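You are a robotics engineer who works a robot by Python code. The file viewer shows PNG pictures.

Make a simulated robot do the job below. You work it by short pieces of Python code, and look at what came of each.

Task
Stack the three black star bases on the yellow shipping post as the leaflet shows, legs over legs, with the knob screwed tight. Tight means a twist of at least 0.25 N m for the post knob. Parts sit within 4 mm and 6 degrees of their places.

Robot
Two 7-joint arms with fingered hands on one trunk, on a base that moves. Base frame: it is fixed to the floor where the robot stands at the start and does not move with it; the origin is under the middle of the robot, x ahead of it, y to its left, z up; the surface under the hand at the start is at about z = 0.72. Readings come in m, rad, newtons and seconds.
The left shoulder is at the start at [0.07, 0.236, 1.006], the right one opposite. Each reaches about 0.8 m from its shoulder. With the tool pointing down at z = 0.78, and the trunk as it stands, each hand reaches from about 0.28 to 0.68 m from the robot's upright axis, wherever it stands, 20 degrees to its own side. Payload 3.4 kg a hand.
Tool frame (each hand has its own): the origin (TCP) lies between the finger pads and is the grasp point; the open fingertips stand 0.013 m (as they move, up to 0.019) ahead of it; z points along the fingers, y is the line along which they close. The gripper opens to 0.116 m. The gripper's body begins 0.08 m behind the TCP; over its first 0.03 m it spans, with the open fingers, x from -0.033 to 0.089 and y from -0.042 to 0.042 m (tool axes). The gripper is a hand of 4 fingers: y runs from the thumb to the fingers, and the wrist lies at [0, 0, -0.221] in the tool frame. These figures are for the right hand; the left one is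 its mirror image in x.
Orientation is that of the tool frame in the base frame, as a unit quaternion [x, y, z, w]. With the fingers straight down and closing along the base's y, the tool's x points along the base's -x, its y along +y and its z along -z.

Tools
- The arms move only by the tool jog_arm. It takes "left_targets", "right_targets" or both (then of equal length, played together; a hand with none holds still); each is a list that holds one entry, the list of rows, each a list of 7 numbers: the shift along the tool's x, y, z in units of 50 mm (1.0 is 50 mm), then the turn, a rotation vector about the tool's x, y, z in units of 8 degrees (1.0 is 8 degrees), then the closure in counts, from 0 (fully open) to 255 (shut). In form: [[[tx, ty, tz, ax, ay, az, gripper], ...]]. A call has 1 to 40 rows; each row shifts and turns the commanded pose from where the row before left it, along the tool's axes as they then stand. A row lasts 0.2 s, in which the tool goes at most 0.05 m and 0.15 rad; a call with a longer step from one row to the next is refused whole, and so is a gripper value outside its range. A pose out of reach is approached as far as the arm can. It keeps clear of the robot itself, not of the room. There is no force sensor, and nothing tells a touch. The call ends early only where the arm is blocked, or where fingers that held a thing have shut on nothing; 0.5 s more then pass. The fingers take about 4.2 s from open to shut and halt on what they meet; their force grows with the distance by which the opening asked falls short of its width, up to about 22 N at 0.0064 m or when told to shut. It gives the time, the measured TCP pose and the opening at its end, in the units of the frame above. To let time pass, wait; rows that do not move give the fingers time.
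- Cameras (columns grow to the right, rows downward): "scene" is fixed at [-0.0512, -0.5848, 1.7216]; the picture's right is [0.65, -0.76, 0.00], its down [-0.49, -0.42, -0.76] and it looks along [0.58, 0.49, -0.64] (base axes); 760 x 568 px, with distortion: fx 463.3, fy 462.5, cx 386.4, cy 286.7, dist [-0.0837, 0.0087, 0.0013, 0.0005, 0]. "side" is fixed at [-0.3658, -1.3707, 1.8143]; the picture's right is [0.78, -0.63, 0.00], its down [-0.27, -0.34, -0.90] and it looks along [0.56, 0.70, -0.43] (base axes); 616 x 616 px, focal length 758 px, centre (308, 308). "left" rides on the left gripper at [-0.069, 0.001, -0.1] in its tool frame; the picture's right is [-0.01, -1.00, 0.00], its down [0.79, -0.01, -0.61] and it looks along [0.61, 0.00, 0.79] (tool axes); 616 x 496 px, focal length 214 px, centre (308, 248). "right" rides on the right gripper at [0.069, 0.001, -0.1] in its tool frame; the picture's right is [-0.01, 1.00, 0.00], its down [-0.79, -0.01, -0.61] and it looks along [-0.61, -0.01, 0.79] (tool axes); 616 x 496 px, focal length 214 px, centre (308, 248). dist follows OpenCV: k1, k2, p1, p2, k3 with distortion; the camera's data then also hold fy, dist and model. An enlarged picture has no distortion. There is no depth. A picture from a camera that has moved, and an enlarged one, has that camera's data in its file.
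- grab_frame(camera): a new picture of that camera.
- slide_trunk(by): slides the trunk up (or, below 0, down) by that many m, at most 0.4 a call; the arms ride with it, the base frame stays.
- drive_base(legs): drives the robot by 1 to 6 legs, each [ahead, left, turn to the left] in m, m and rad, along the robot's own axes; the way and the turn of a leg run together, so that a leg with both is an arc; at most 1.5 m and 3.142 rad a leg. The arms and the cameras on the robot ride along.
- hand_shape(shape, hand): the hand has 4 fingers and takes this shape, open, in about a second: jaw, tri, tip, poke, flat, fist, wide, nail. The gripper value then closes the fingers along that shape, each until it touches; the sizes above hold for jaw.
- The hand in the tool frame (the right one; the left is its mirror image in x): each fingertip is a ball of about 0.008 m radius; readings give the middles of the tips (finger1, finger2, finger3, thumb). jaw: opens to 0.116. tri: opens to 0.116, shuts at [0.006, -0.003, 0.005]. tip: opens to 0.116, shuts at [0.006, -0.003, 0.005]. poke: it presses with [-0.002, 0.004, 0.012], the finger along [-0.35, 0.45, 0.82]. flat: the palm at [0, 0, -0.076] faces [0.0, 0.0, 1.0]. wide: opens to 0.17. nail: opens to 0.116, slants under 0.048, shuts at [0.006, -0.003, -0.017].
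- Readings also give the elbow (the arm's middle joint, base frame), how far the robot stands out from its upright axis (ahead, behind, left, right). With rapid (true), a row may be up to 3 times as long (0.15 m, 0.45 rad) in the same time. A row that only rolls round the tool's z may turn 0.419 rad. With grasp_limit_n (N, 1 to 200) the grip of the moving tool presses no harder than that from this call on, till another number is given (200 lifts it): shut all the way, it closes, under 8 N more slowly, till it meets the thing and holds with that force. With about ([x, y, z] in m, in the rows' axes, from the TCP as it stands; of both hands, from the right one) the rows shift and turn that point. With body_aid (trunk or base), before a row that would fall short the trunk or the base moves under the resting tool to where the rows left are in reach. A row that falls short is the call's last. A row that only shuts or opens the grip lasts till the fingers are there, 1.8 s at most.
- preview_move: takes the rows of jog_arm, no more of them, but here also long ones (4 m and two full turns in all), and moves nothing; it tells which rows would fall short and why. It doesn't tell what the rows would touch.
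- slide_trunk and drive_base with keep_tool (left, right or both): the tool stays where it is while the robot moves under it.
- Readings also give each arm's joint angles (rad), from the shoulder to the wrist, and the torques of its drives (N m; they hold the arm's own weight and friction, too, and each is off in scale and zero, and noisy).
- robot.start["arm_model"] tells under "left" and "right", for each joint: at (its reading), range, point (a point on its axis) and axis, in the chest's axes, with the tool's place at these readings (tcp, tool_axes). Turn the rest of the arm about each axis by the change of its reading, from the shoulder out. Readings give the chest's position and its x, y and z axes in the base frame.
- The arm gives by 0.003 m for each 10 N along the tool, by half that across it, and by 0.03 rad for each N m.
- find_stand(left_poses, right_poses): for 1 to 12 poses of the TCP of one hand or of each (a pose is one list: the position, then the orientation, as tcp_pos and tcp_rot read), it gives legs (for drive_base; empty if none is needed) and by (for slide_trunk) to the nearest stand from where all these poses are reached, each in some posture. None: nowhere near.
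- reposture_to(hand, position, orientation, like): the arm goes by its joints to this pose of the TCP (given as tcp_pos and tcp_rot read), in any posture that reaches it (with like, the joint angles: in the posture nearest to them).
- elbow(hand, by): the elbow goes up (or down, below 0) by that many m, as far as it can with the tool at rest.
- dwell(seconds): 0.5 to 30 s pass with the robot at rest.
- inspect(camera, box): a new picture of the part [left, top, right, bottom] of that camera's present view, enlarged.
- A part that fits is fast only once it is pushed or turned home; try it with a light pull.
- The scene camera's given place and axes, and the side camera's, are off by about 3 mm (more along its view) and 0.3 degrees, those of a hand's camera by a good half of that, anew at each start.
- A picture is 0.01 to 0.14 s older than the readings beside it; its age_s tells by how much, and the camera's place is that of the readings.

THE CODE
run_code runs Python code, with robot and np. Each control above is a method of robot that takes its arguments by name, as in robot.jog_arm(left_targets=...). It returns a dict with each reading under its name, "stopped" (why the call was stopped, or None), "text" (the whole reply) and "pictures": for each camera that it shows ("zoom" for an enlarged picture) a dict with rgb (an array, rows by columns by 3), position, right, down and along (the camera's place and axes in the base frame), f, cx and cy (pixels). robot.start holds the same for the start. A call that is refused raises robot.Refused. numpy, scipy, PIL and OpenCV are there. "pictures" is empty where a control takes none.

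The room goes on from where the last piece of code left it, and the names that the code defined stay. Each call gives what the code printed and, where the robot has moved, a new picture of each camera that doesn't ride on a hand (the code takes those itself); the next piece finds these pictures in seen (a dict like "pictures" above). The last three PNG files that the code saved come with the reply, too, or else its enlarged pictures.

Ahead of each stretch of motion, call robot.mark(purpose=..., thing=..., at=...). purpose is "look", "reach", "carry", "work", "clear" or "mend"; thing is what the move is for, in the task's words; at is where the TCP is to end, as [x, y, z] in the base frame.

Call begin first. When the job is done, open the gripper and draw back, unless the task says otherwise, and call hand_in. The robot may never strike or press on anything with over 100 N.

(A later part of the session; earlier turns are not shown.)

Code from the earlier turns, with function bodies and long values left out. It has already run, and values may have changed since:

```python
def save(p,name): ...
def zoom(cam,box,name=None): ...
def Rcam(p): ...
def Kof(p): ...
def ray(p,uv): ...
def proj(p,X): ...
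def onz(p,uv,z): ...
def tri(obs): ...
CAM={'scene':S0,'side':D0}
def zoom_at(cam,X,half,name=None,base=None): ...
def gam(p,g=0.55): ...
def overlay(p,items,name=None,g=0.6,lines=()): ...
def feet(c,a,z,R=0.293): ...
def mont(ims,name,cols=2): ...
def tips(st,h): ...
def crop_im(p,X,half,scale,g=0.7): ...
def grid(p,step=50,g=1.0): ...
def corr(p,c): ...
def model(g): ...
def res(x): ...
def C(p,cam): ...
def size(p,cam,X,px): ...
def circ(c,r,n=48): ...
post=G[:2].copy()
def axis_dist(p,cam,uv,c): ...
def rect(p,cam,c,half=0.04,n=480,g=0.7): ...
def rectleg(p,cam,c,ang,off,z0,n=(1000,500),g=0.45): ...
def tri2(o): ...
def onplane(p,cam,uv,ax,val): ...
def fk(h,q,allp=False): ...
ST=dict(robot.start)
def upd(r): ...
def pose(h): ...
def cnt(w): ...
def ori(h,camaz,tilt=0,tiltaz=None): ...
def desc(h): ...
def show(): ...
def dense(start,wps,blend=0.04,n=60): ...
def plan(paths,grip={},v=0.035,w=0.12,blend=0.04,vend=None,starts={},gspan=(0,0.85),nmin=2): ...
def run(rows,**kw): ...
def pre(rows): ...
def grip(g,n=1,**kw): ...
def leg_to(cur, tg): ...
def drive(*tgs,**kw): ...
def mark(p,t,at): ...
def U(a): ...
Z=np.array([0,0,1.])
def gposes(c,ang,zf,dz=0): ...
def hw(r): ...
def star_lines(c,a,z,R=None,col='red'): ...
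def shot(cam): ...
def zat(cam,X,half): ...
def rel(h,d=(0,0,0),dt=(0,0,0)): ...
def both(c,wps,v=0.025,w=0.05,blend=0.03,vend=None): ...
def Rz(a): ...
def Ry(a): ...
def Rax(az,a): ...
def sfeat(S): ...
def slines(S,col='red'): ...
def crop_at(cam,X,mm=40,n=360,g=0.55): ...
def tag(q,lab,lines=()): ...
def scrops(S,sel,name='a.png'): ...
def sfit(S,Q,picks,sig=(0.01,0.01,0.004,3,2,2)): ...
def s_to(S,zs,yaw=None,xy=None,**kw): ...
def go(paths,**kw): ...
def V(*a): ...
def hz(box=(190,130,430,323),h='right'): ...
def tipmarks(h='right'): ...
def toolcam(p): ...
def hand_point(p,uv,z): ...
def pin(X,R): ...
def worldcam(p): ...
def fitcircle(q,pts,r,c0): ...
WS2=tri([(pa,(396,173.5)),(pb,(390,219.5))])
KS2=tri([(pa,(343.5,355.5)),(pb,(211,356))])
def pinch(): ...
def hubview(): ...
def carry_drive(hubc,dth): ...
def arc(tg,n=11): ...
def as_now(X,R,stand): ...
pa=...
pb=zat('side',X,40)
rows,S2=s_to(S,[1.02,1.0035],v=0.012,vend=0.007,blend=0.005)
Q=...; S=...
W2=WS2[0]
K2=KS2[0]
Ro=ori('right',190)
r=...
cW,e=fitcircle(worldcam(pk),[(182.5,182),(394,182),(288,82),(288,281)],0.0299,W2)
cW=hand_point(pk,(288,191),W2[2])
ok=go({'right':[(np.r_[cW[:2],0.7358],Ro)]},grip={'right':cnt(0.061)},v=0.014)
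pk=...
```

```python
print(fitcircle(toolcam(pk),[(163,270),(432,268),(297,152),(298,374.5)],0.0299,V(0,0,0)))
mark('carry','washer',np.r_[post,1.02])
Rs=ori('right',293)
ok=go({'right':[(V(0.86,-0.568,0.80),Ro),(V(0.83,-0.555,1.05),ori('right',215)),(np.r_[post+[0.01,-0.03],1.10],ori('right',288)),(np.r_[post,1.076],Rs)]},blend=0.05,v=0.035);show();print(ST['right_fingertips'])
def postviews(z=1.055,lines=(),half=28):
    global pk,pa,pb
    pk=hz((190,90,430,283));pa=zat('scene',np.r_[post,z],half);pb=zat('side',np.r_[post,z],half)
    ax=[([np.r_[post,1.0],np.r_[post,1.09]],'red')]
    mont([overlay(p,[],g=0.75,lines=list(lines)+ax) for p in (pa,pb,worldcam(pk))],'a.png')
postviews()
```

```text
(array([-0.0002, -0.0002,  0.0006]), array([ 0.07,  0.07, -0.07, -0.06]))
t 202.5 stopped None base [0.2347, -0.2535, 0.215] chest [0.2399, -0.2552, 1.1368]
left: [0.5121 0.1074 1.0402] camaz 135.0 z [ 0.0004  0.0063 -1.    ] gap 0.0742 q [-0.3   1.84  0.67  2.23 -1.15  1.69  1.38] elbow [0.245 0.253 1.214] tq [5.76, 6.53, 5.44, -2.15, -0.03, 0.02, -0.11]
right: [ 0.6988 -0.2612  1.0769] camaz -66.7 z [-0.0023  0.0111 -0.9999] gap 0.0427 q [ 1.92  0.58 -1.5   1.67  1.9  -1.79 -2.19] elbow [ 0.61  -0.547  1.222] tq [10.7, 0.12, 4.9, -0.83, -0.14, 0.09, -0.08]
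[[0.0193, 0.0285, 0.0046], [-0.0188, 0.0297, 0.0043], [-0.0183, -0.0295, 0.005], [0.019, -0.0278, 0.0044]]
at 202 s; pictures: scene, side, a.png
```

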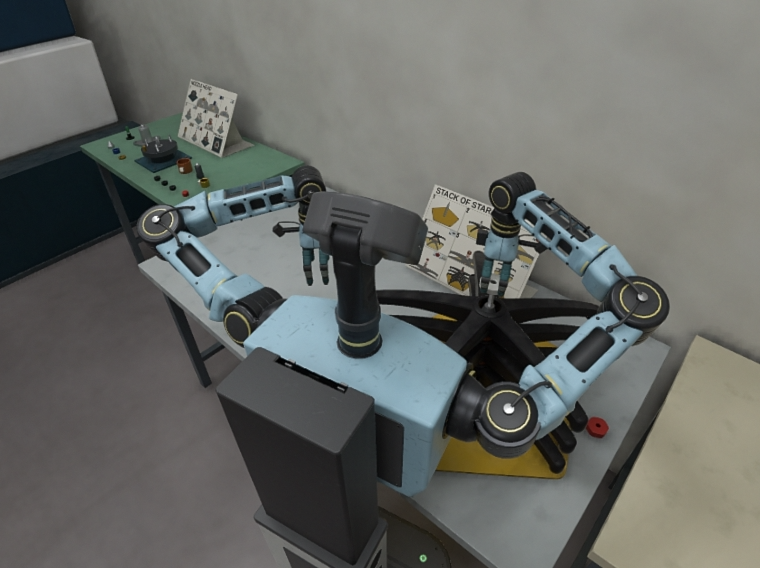

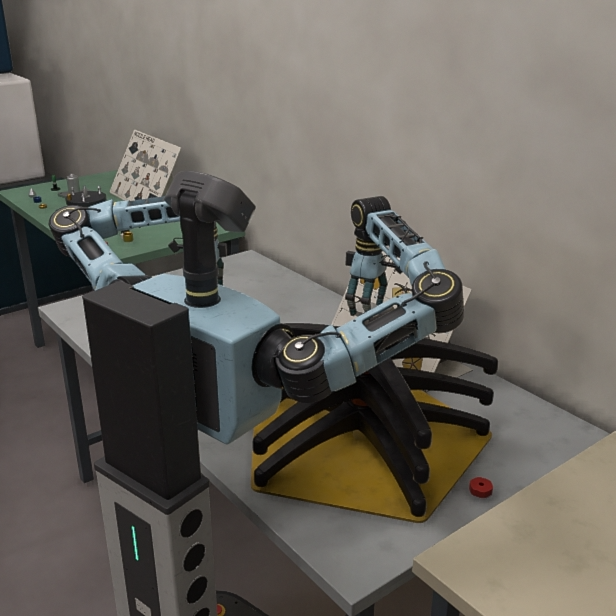

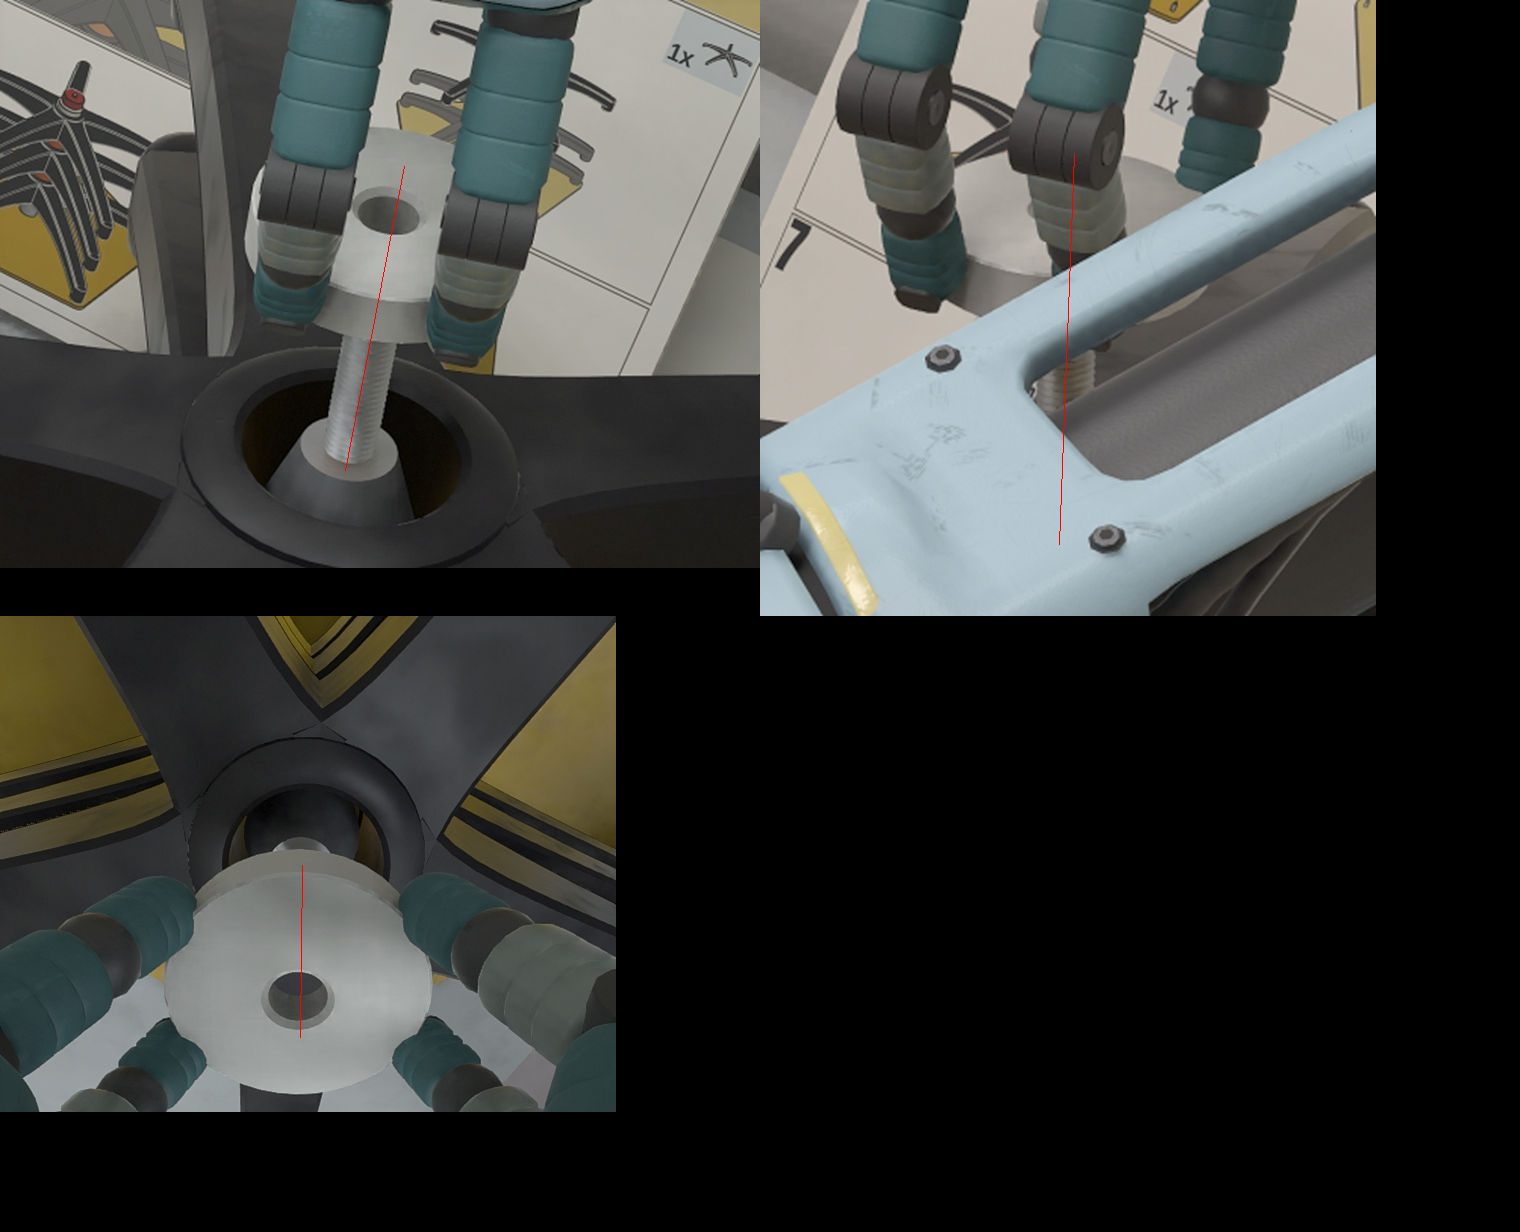

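```python
def lat(p,uv,c=None):
    """offset (world xy) that moves the point seen at uv onto the post's axis, across the view; and its height there"""
    c=post if c is None else c
    o,v=ray(p,uv);t=((c-o[:2])@v[:2])/(v[:2]@v[:2]);X=o+t*v;return np.r_[c-X[:2],0],X[2]
d1,z1=lat(pa,(388,212));print(d1,z1)
ok=go({'right':[rel('right',d1+0.0004*U(203)-0.012*Z)]},v=0.006);show()
postviews()
```

```text
[ 0.0006 -0.0015  0.    ] 1.0766682124728781
t 203.8 stopped None base [0.2347, -0.2535, 0.215] chest [0.24, -0.2552, 1.1368]
left: [0.5122 0.1075 1.0402] camaz 135.0 z [ 0.0004  0.0063 -1.    ] gap 0.0742 q [-0.3   1.84  0.67  2.23 -1.15  1.69  1.38] elbow [0.245 0.253 1.214] tq [5.86, 6.58, 5.38, -2.14, -0.03, 0.04, -0.1]
right: [ 0.6992 -0.2651  1.0659] camaz -66.7 z [-0.0023  0.0111 -0.9999] gap 0.0427 q [ 1.9   0.6  -1.5   1.7   1.88 -1.77 -2.19] elbow [ 0.606 -0.553  1.216] tq [10.65, -0.04, 5.06, -0.87, -0.1, 0.12, -0.03]
at 204 s; pictures: scene, side, a.png
```

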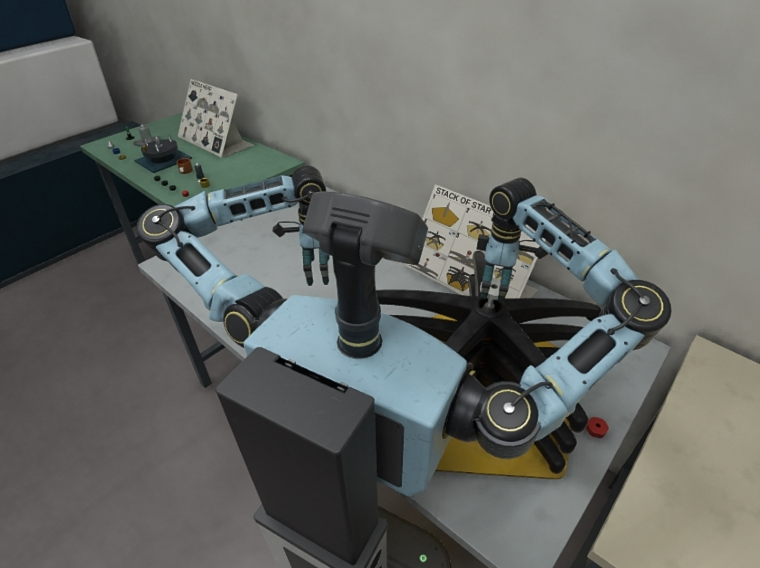

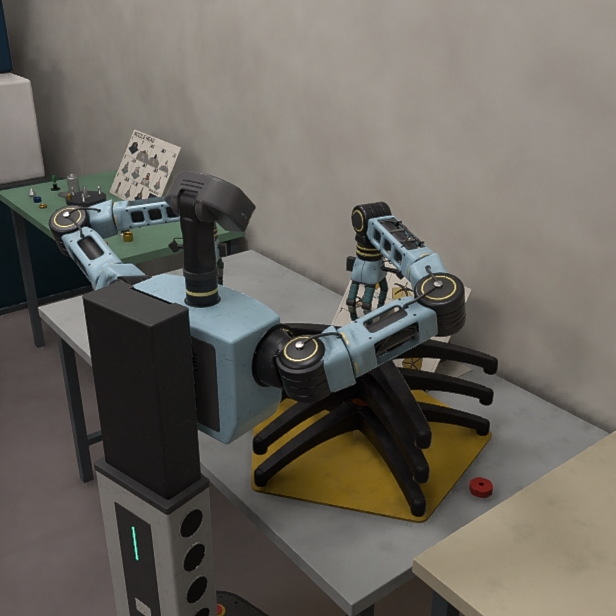

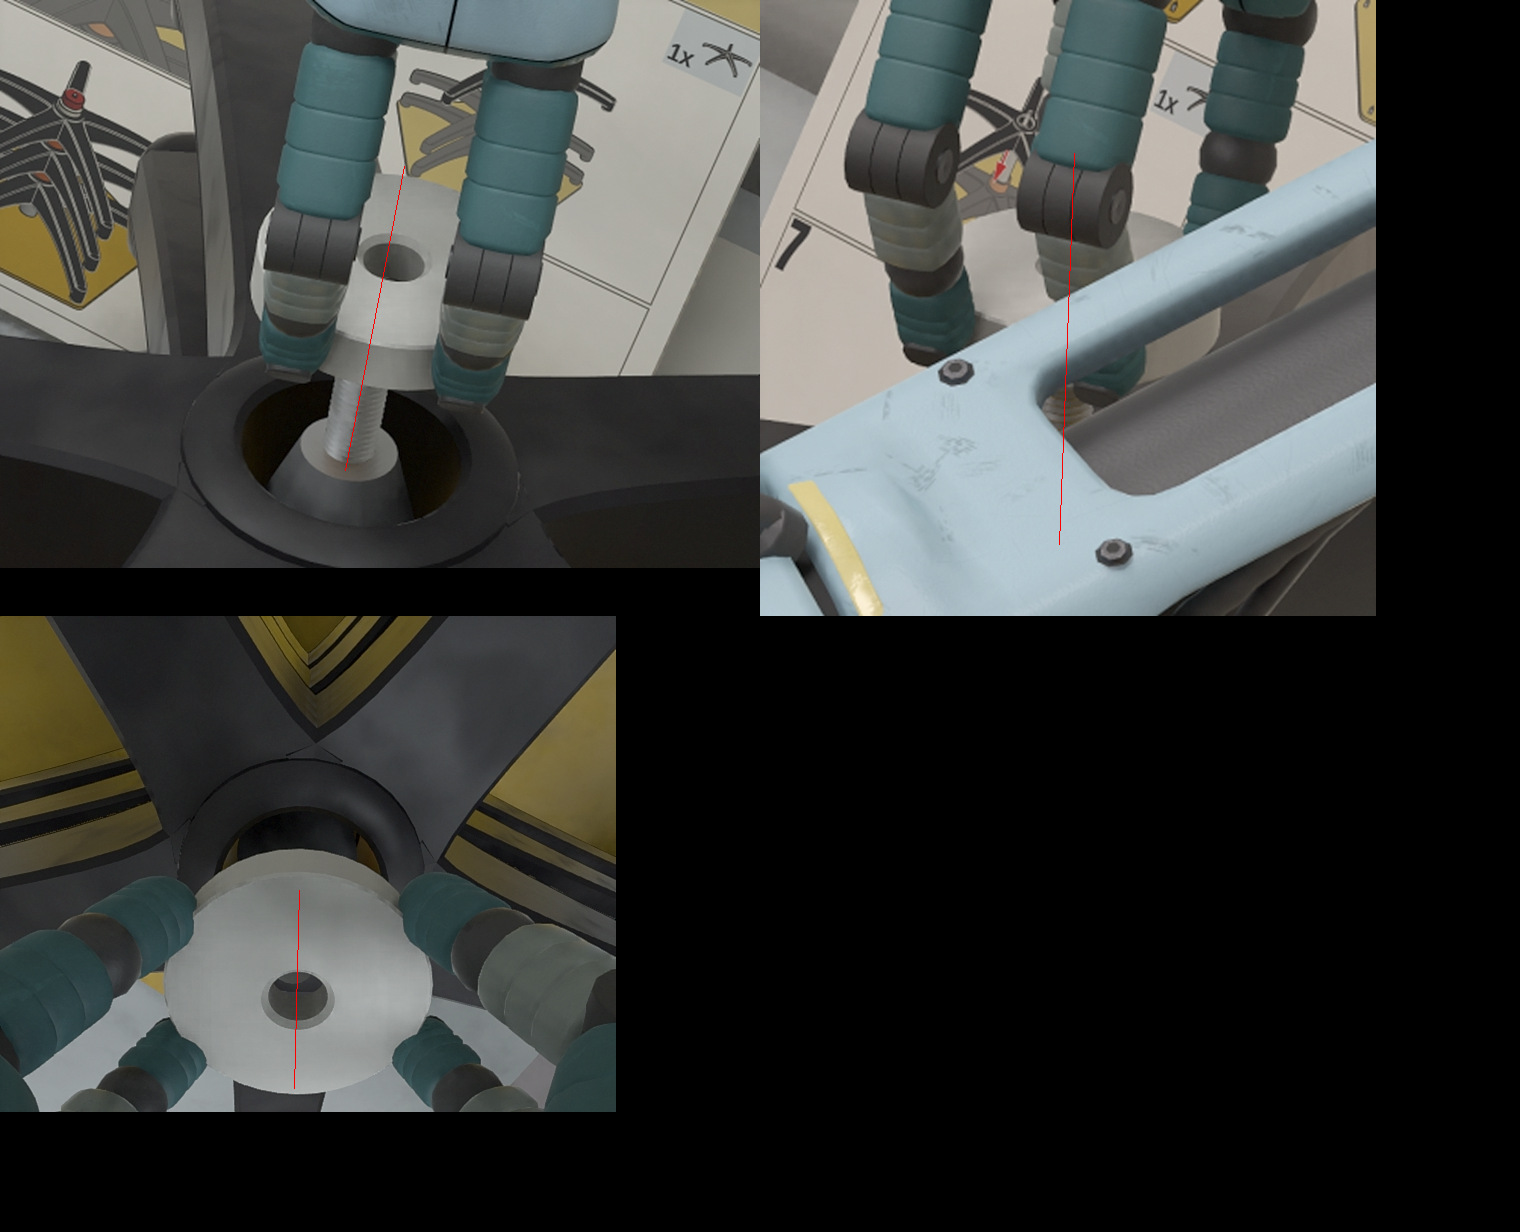

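```python
d1,z1=lat(pa,(393.5,259));print(d1,z1)
d1=0.8*d1
ok=go({'right':[rel('right',d1-0.003*Z),rel('right',d1-0.019*Z)]},v=0.005,blend=0.001);show();print(ST['right_fingertips'])
postviews(1.04)
```

```text
[-0.0006  0.0014  0.    ] 1.063912901566343
t 205.4 stopped None base [0.2347, -0.2535, 0.215] chest [0.2399, -0.2552, 1.1368]
left: [0.5121 0.1074 1.0402] camaz 135.0 z [ 0.0004  0.0063 -1.    ] gap 0.0742 q [-0.3   1.84  0.67  2.23 -1.15  1.69  1.38] elbow [0.245 0.253 1.214] tq [5.8, 6.58, 5.4, -2.19, -0.03, 0.02, -0.09]
right: [ 0.6997 -0.2629  1.0472] camaz -66.7 z [-0.0023  0.0111 -0.9999] gap 0.0427 q [ 1.87  0.61 -1.52  1.72  1.85 -1.74 -2.18] elbow [ 0.609 -0.551  1.206] tq [10.66, -0.86, 4.9, -0.84, -0.15, 0.13, -0.06]
[[0.0193, 0.0285, 0.0046], [-0.0188, 0.0297, 0.0043], [-0.0183, -0.0295, 0.005], [0.019, -0.0278, 0.0044]]
at 205 s; pictures: scene, side, a.png
```

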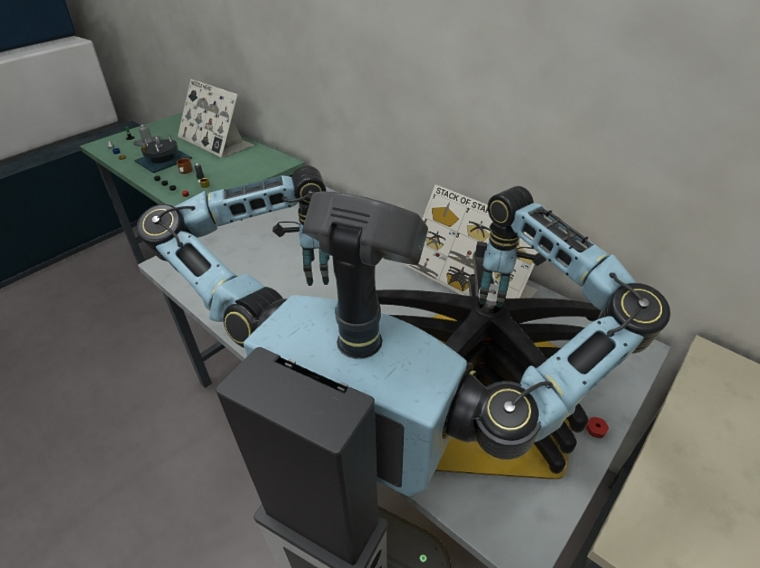

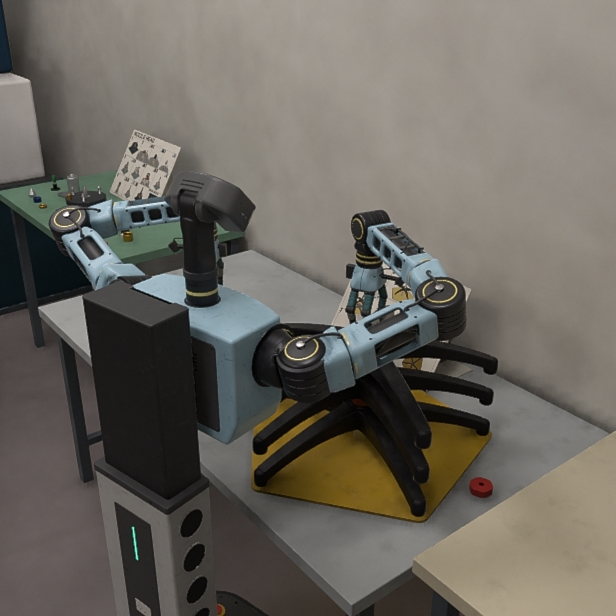

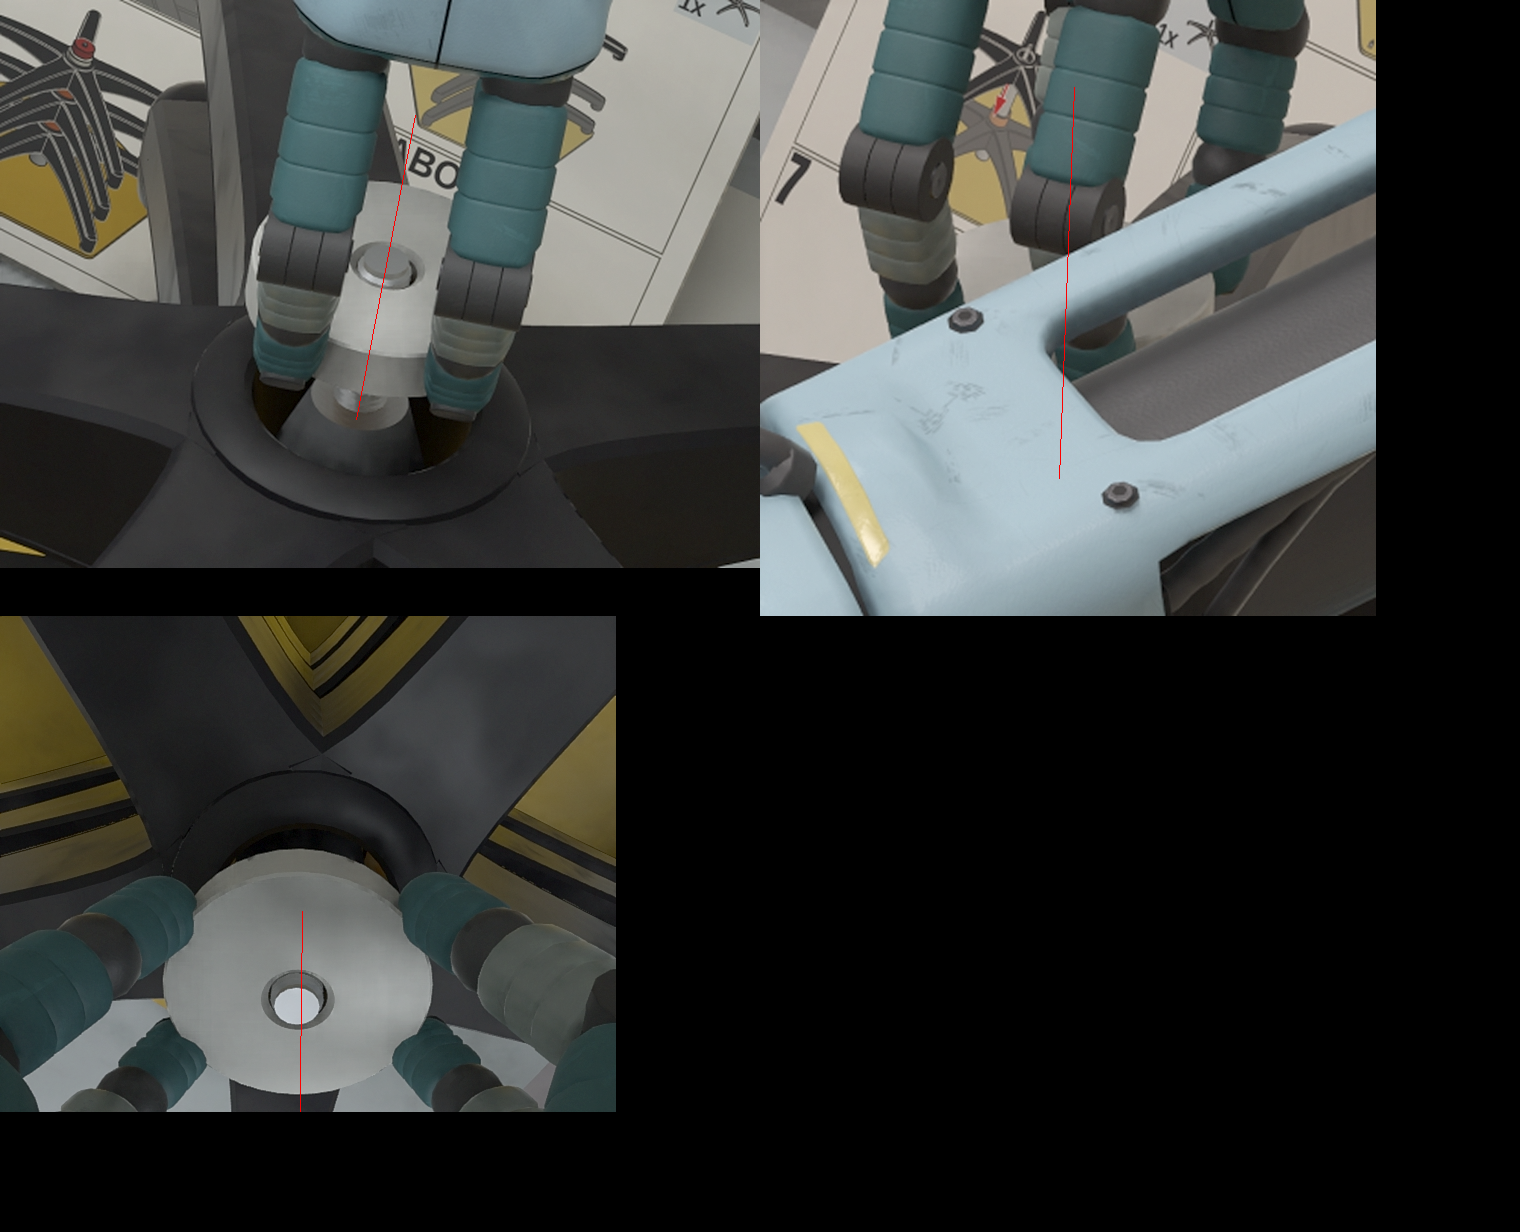

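```python
ok=go({'right':[rel('right',0.0004*U(113)-0.0255*Z)]},v=0.008);show();Pw=pose('right')[0]
mark('clear','washer',np.r_[post,1.09])
grip({'right':cnt(0.058)})
mark('reach','post knob',np.r_[K2[:2],0.7395])
Rk=ori('right',197)
ok=go({'right':[(Pw+0.075*Z,ori('right',285)),(V(0.79,-0.57,1.04),ori('right',215)),(V(0.785,-0.582,0.88),ori('right',200)),(np.r_[K2[:2]+[0,-0.002],0.775],Rk)]},grip={'right':cnt(0.062)},blend=0.035);show()
pk=hz();mont([overlay(p,tipmarks(),lines=[(circ(K2,0.0255),'lime')],g=0.8) for p in (worldcam(pk),zat('side',K2+0.04*Z,55))]+[overlay(zat(c,np.r_[post,1.02],28),[],lines=[(circ(np.r_[post,1.0185],0.0299),'lime')],g=0.75) for c in CAM],'a.png')
```

```text
t 207.0 stopped None base [0.2347, -0.2535, 0.215] chest [0.2394, -0.2558, 1.1378]
left: [0.512  0.1074 1.0402] camaz 135.0 z [ 0.0004  0.0063 -1.    ] gap 0.0742 q [-0.3   1.84  0.67  2.23 -1.16  1.69  1.38] elbow [0.245 0.251 1.217] tq [5.58, 6.92, 5.36, -2.18, -0.04, 0.0, -0.12]
right: [ 0.6997 -0.2639  1.0224] camaz -66.7 z [-0.0023  0.0111 -0.9999] gap 0.0427 q [ 1.84  0.62 -1.56  1.76  1.82 -1.68 -2.17] elbow [ 0.609 -0.556  1.2  ] tq [10.34, -0.98, 4.81, -0.81, 0.01, 0.05, -0.09]
t 213.6 stopped None base [0.2347, -0.2535, 0.215] chest [0.2387, -0.257, 1.1363]
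left: [0.5127 0.1064 1.0419] camaz 135.0 z [ 0.0004  0.0063 -1.    ] gap 0.0742 q [-0.3   1.84  0.67  2.23 -1.15  1.69  1.38] elbow [0.245 0.251 1.217] tq [5.84, 6.83, 5.4, -2.14, -0.03, 0.02, -0.1]
right: [ 0.7641 -0.5809  0.7746] camaz -163.2 z [ 0.0003 -0.002  -1.    ] gap 0.061 q [ 1.48  1.29 -1.89  1.61  1.52 -1.16 -1.31] elbow [ 0.509 -0.7    1.12 ] tq [8.39, 0.12, 4.81, 0.52, -0.1, -0.02, -0.01]
at 214 s; pictures: scene, side, a.png
```

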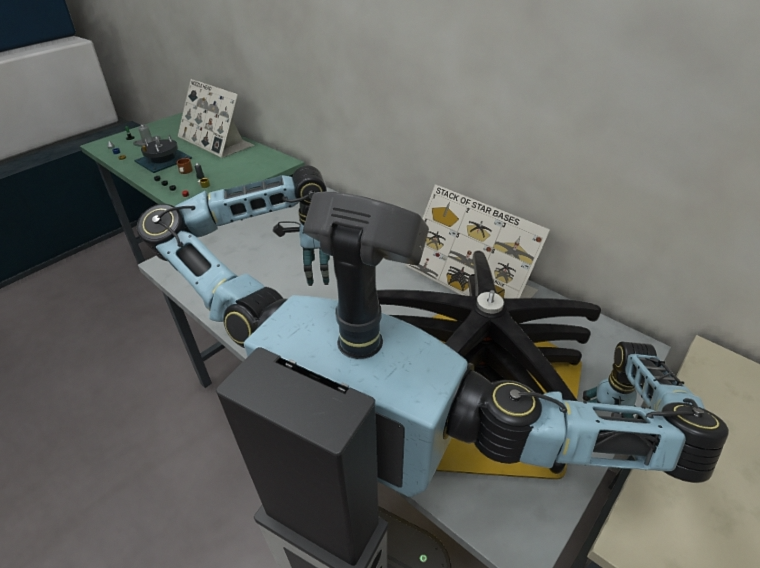

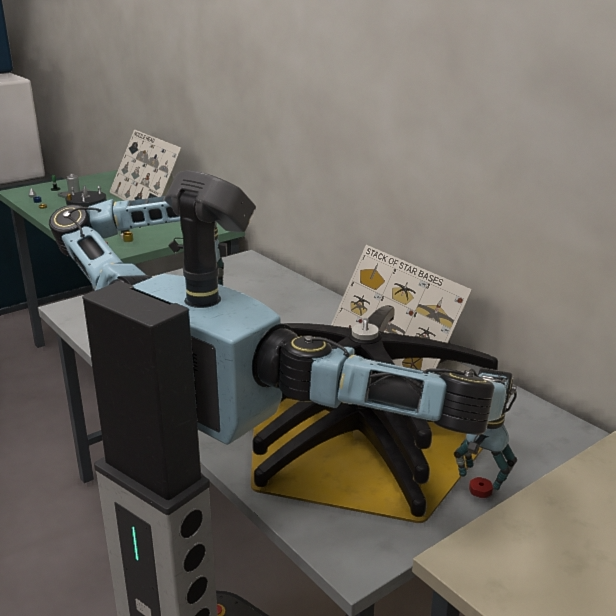

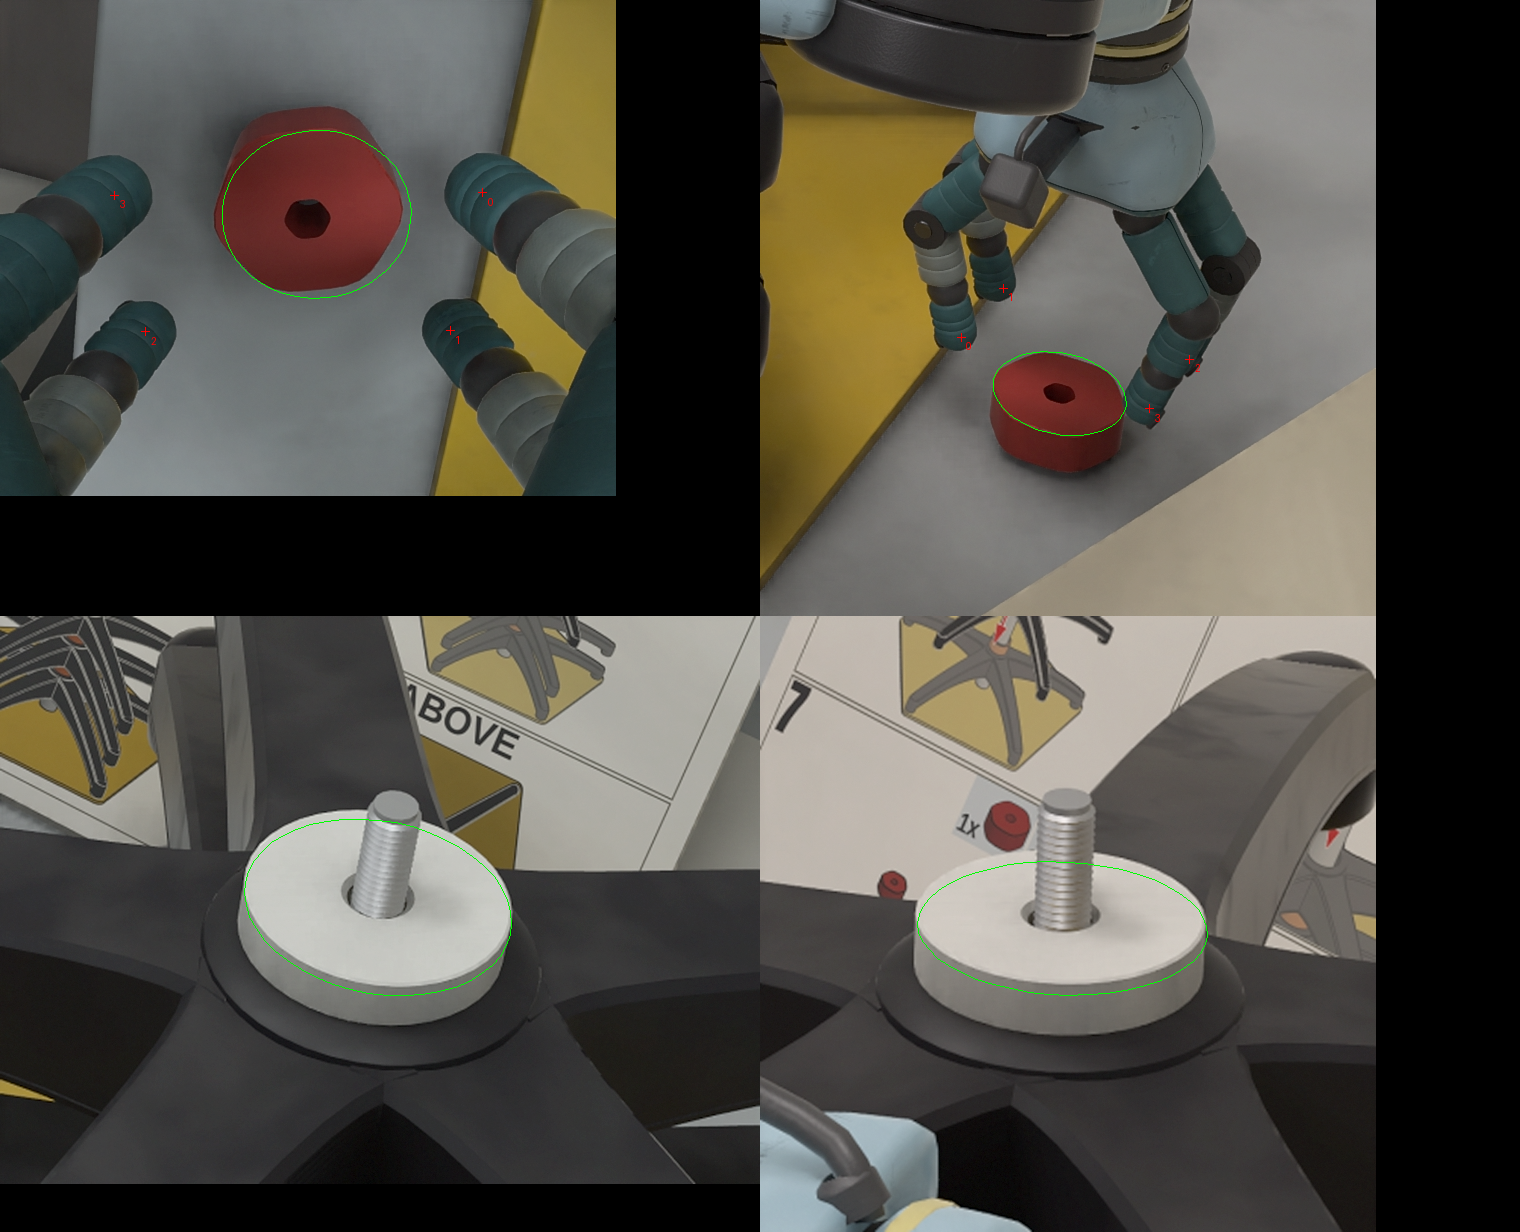

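```python
kk=hand_point(pk,(307.5,219),0.7439);dv=hand_point(pk,(402,208),0.7439)-hand_point(pk,(215,222),0.7439);az=np.degrees(np.arctan2(dv[1],dv[0]));print(kk,az)
Rk=ori('right',197+0.8*(az+90-197))
ok=go({'right':[(np.r_[kk[:2],0.7395],Rk)]},grip={'right':cnt(0.052)},v=0.014)
if ok:
    grip({'right':255},grasp_limit_n=10);show();print(ST['right_fingertips'])
    pk0=hz((190,90,430,283))
    if 0.031<ST['right_finger_gap']<0.04:
        mark('carry','post knob',np.r_[post,1.062])
        Rs=ori('right',328);P0=V(0.6992,-0.2628,1.074)
        ok=go({'right':[(V(0.775,-0.582,0.84),Rk),(V(0.785,-0.565,1.05),ori('right',225)),(P0+[0.01,-0.03,0.03],ori('right',322)),(P0,Rs)]},blend=0.05,v=0.035,w=0.14);show();print(ST['right_fingertips'])
        postviews()
```

```text
[ 0.7647 -0.5785  0.7439] 111.01576596752538
t 216.4 stopped None base [0.2347, -0.2535, 0.215] chest [0.2389, -0.2571, 1.1363]
left: [0.5128 0.1064 1.0419] camaz 135.0 z [ 0.0004  0.0063 -1.    ] gap 0.0742 q [-0.3   1.84  0.67  2.23 -1.15  1.69  1.38] elbow [0.245 0.251 1.217] tq [6.07, 6.39, 5.42, -2.05, -0.03, 0.05, -0.1]
right: [ 0.7659 -0.576   0.7409] camaz -160.1 z [-0.0023  0.0016 -1.    ] gap 0.0337 q [ 1.4   1.23 -1.91  1.54  1.52 -1.07 -1.37] elbow [ 0.521 -0.689  1.109] tq [8.37, 1.17, 4.64, 0.4, -0.09, 0.05, -0.05]
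[[0.0192, 0.0246, 0.0041], [-0.0195, 0.0249, 0.0042], [-0.0187, -0.0252, 0.0039], [0.019, -0.0234, 0.0037]]
t 222.7 stopped None base [0.2347, -0.2535, 0.215] chest [0.2394, -0.2563, 1.1368]
left: [0.5118 0.1082 1.0406] camaz 135.0 z [ 0.0004  0.0063 -1.    ] gap 0.0742 q [-0.3   1.84  0.67  2.23 -1.15  1.69  1.38] elbow [0.243 0.253 1.214] tq [5.78, 6.48, 5.41, -2.15, -0.03, 0.02, -0.09]
right: [ 0.6959 -0.2608  1.0738] camaz -31.9 z [ 0.006 -0.008 -1.   ] gap 0.034 q [ 1.9   0.57 -1.48  1.69  1.88 -1.8  -2.78] elbow [ 0.607 -0.543  1.22 ] tq [10.68, 0.08, 4.9, -0.84, -0.17, 0.1, -0.09]
[[0.0185, 0.0257, 0.0044], [-0.0195, 0.0249, 0.0042], [-0.0192, -0.0259, 0.0037], [0.0189, -0.0242, 0.0031]]
at 223 s; pictures: scene, side, a.png
```

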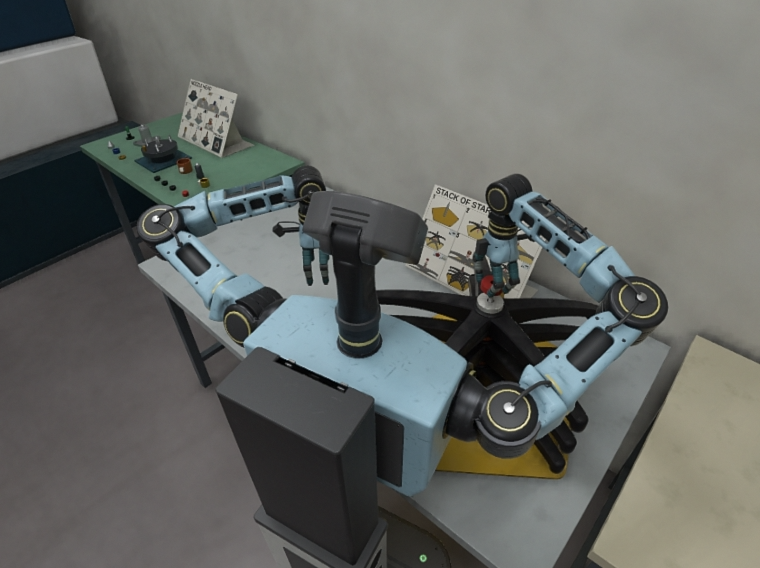

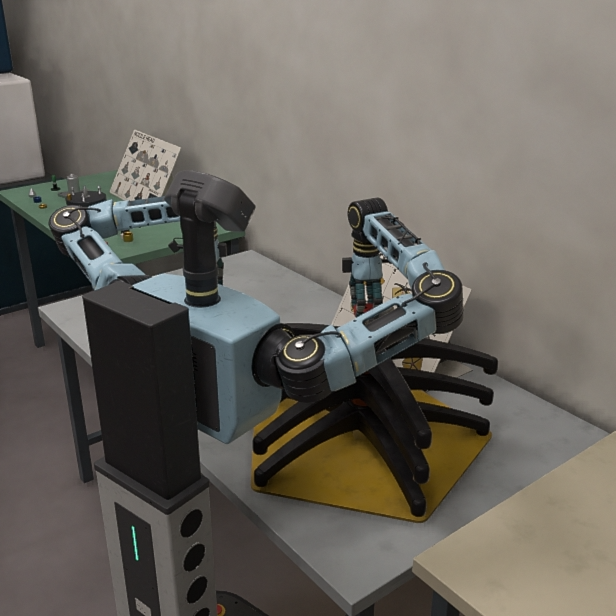

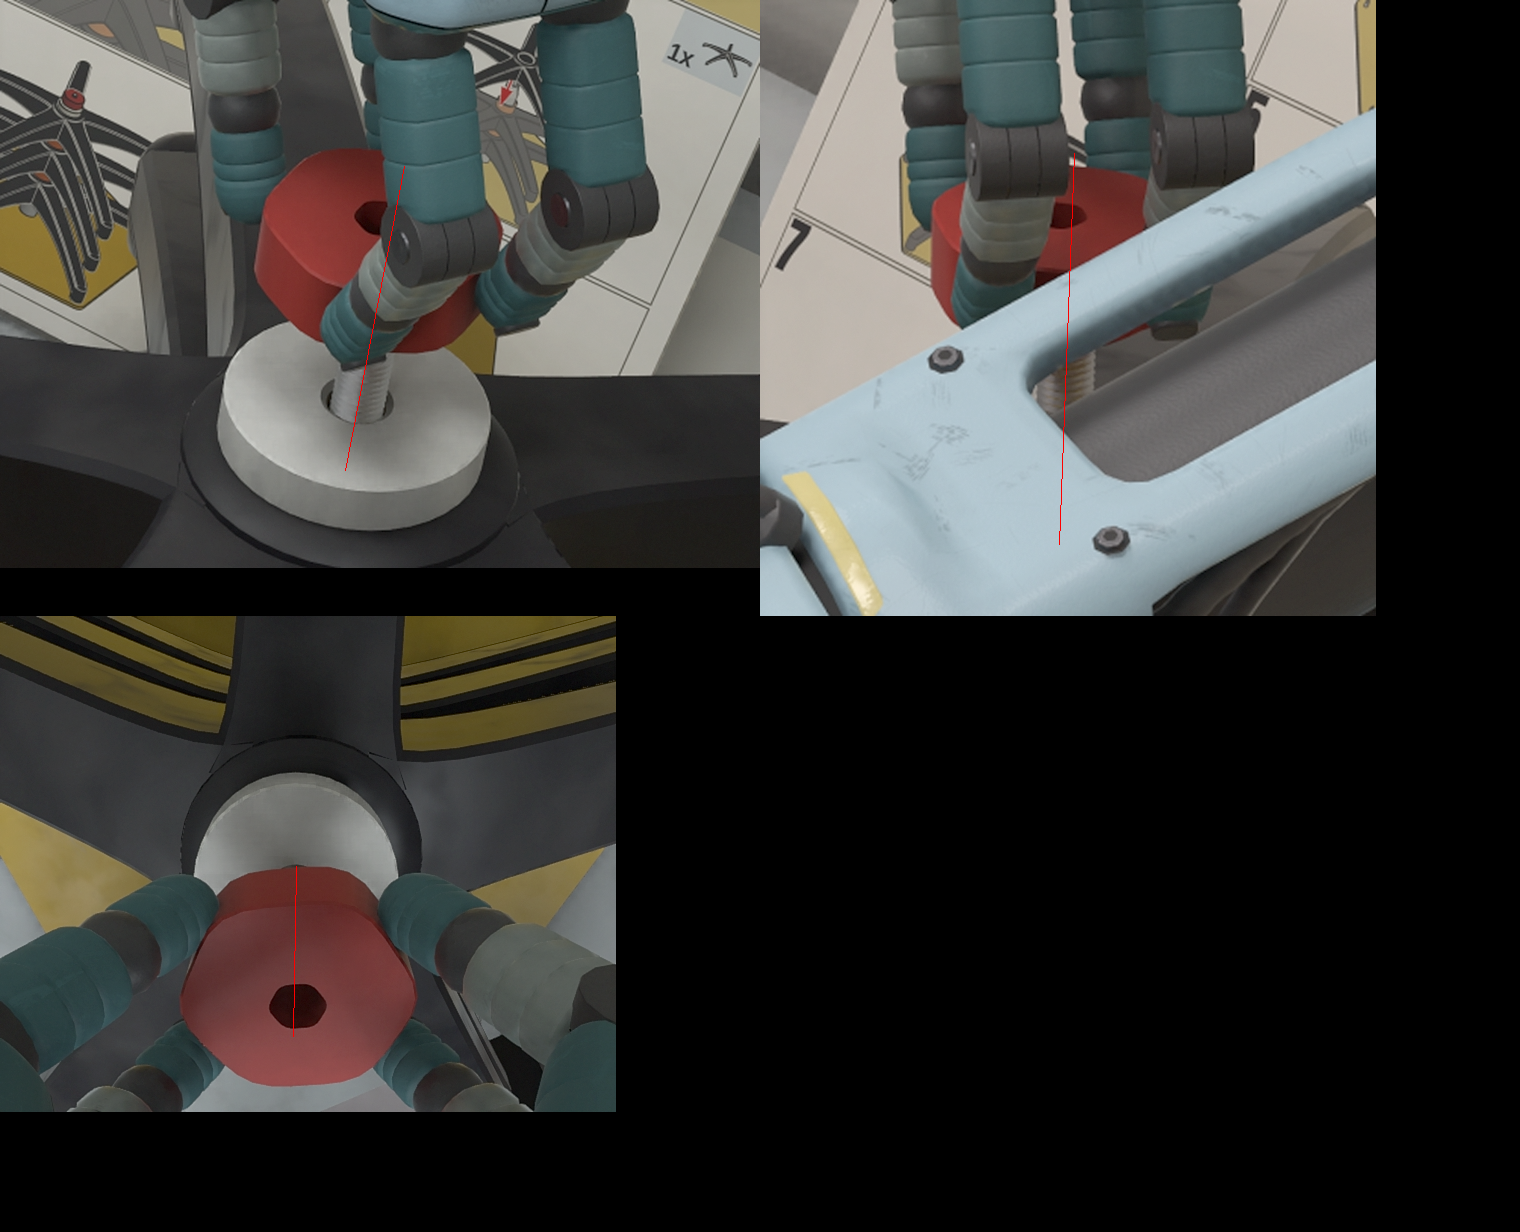

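```python
def solve_lat(ds):
    A=np.array([u[:2] for u,_ in ds]);b=np.array([x for _,x in ds]);s=np.linalg.lstsq(A,b,rcond=None)[0];print('res mm',(A@s-b)*1000);return np.r_[s,0]
d1,z1=lat(pa,(382.5,219));d2,z2=lat(pb,(297.5,215));print(d1,z1,d2,z2)
d=solve_lat([(U(293.4),d1@U(293.4)),(U(316.2),d2@U(316.2)),(U(238),-0.00075)]);print(d)
ok=go({'right':[rel('right',0.85*d-0.004*Z)]},v=0.003);show()
postviews()
```

```text
[ 0.001  -0.0023  0.    ] 1.07446684228775 [ 0.002 -0.002  0.   ] 1.075871429076451
res mm [-0.2122  0.1785  0.084 ]
[ 0.0031 -0.0011  0.    ]
t 223.4 stopped None base [0.2347, -0.2535, 0.215] chest [0.2395, -0.2564, 1.1368]
left: [0.5119 0.1081 1.0406] camaz 135.0 z [ 0.0004  0.0063 -1.    ] gap 0.0742 q [-0.3   1.84  0.67  2.23 -1.15  1.69  1.38] elbow [0.243 0.253 1.214] tq [5.93, 6.42, 5.37, -2.1, -0.03, 0.02, -0.09]
right: [ 0.698  -0.263   1.0688] camaz -31.9 z [ 0.006 -0.008 -1.   ] gap 0.034 q [ 1.9   0.58 -1.49  1.69  1.87 -1.79 -2.79] elbow [ 0.608 -0.545  1.217] tq [10.7, 0.02, 5.01, -0.77, -0.2, 0.13, -0.07]
at 223 s; pictures: scene, side, a.png
```

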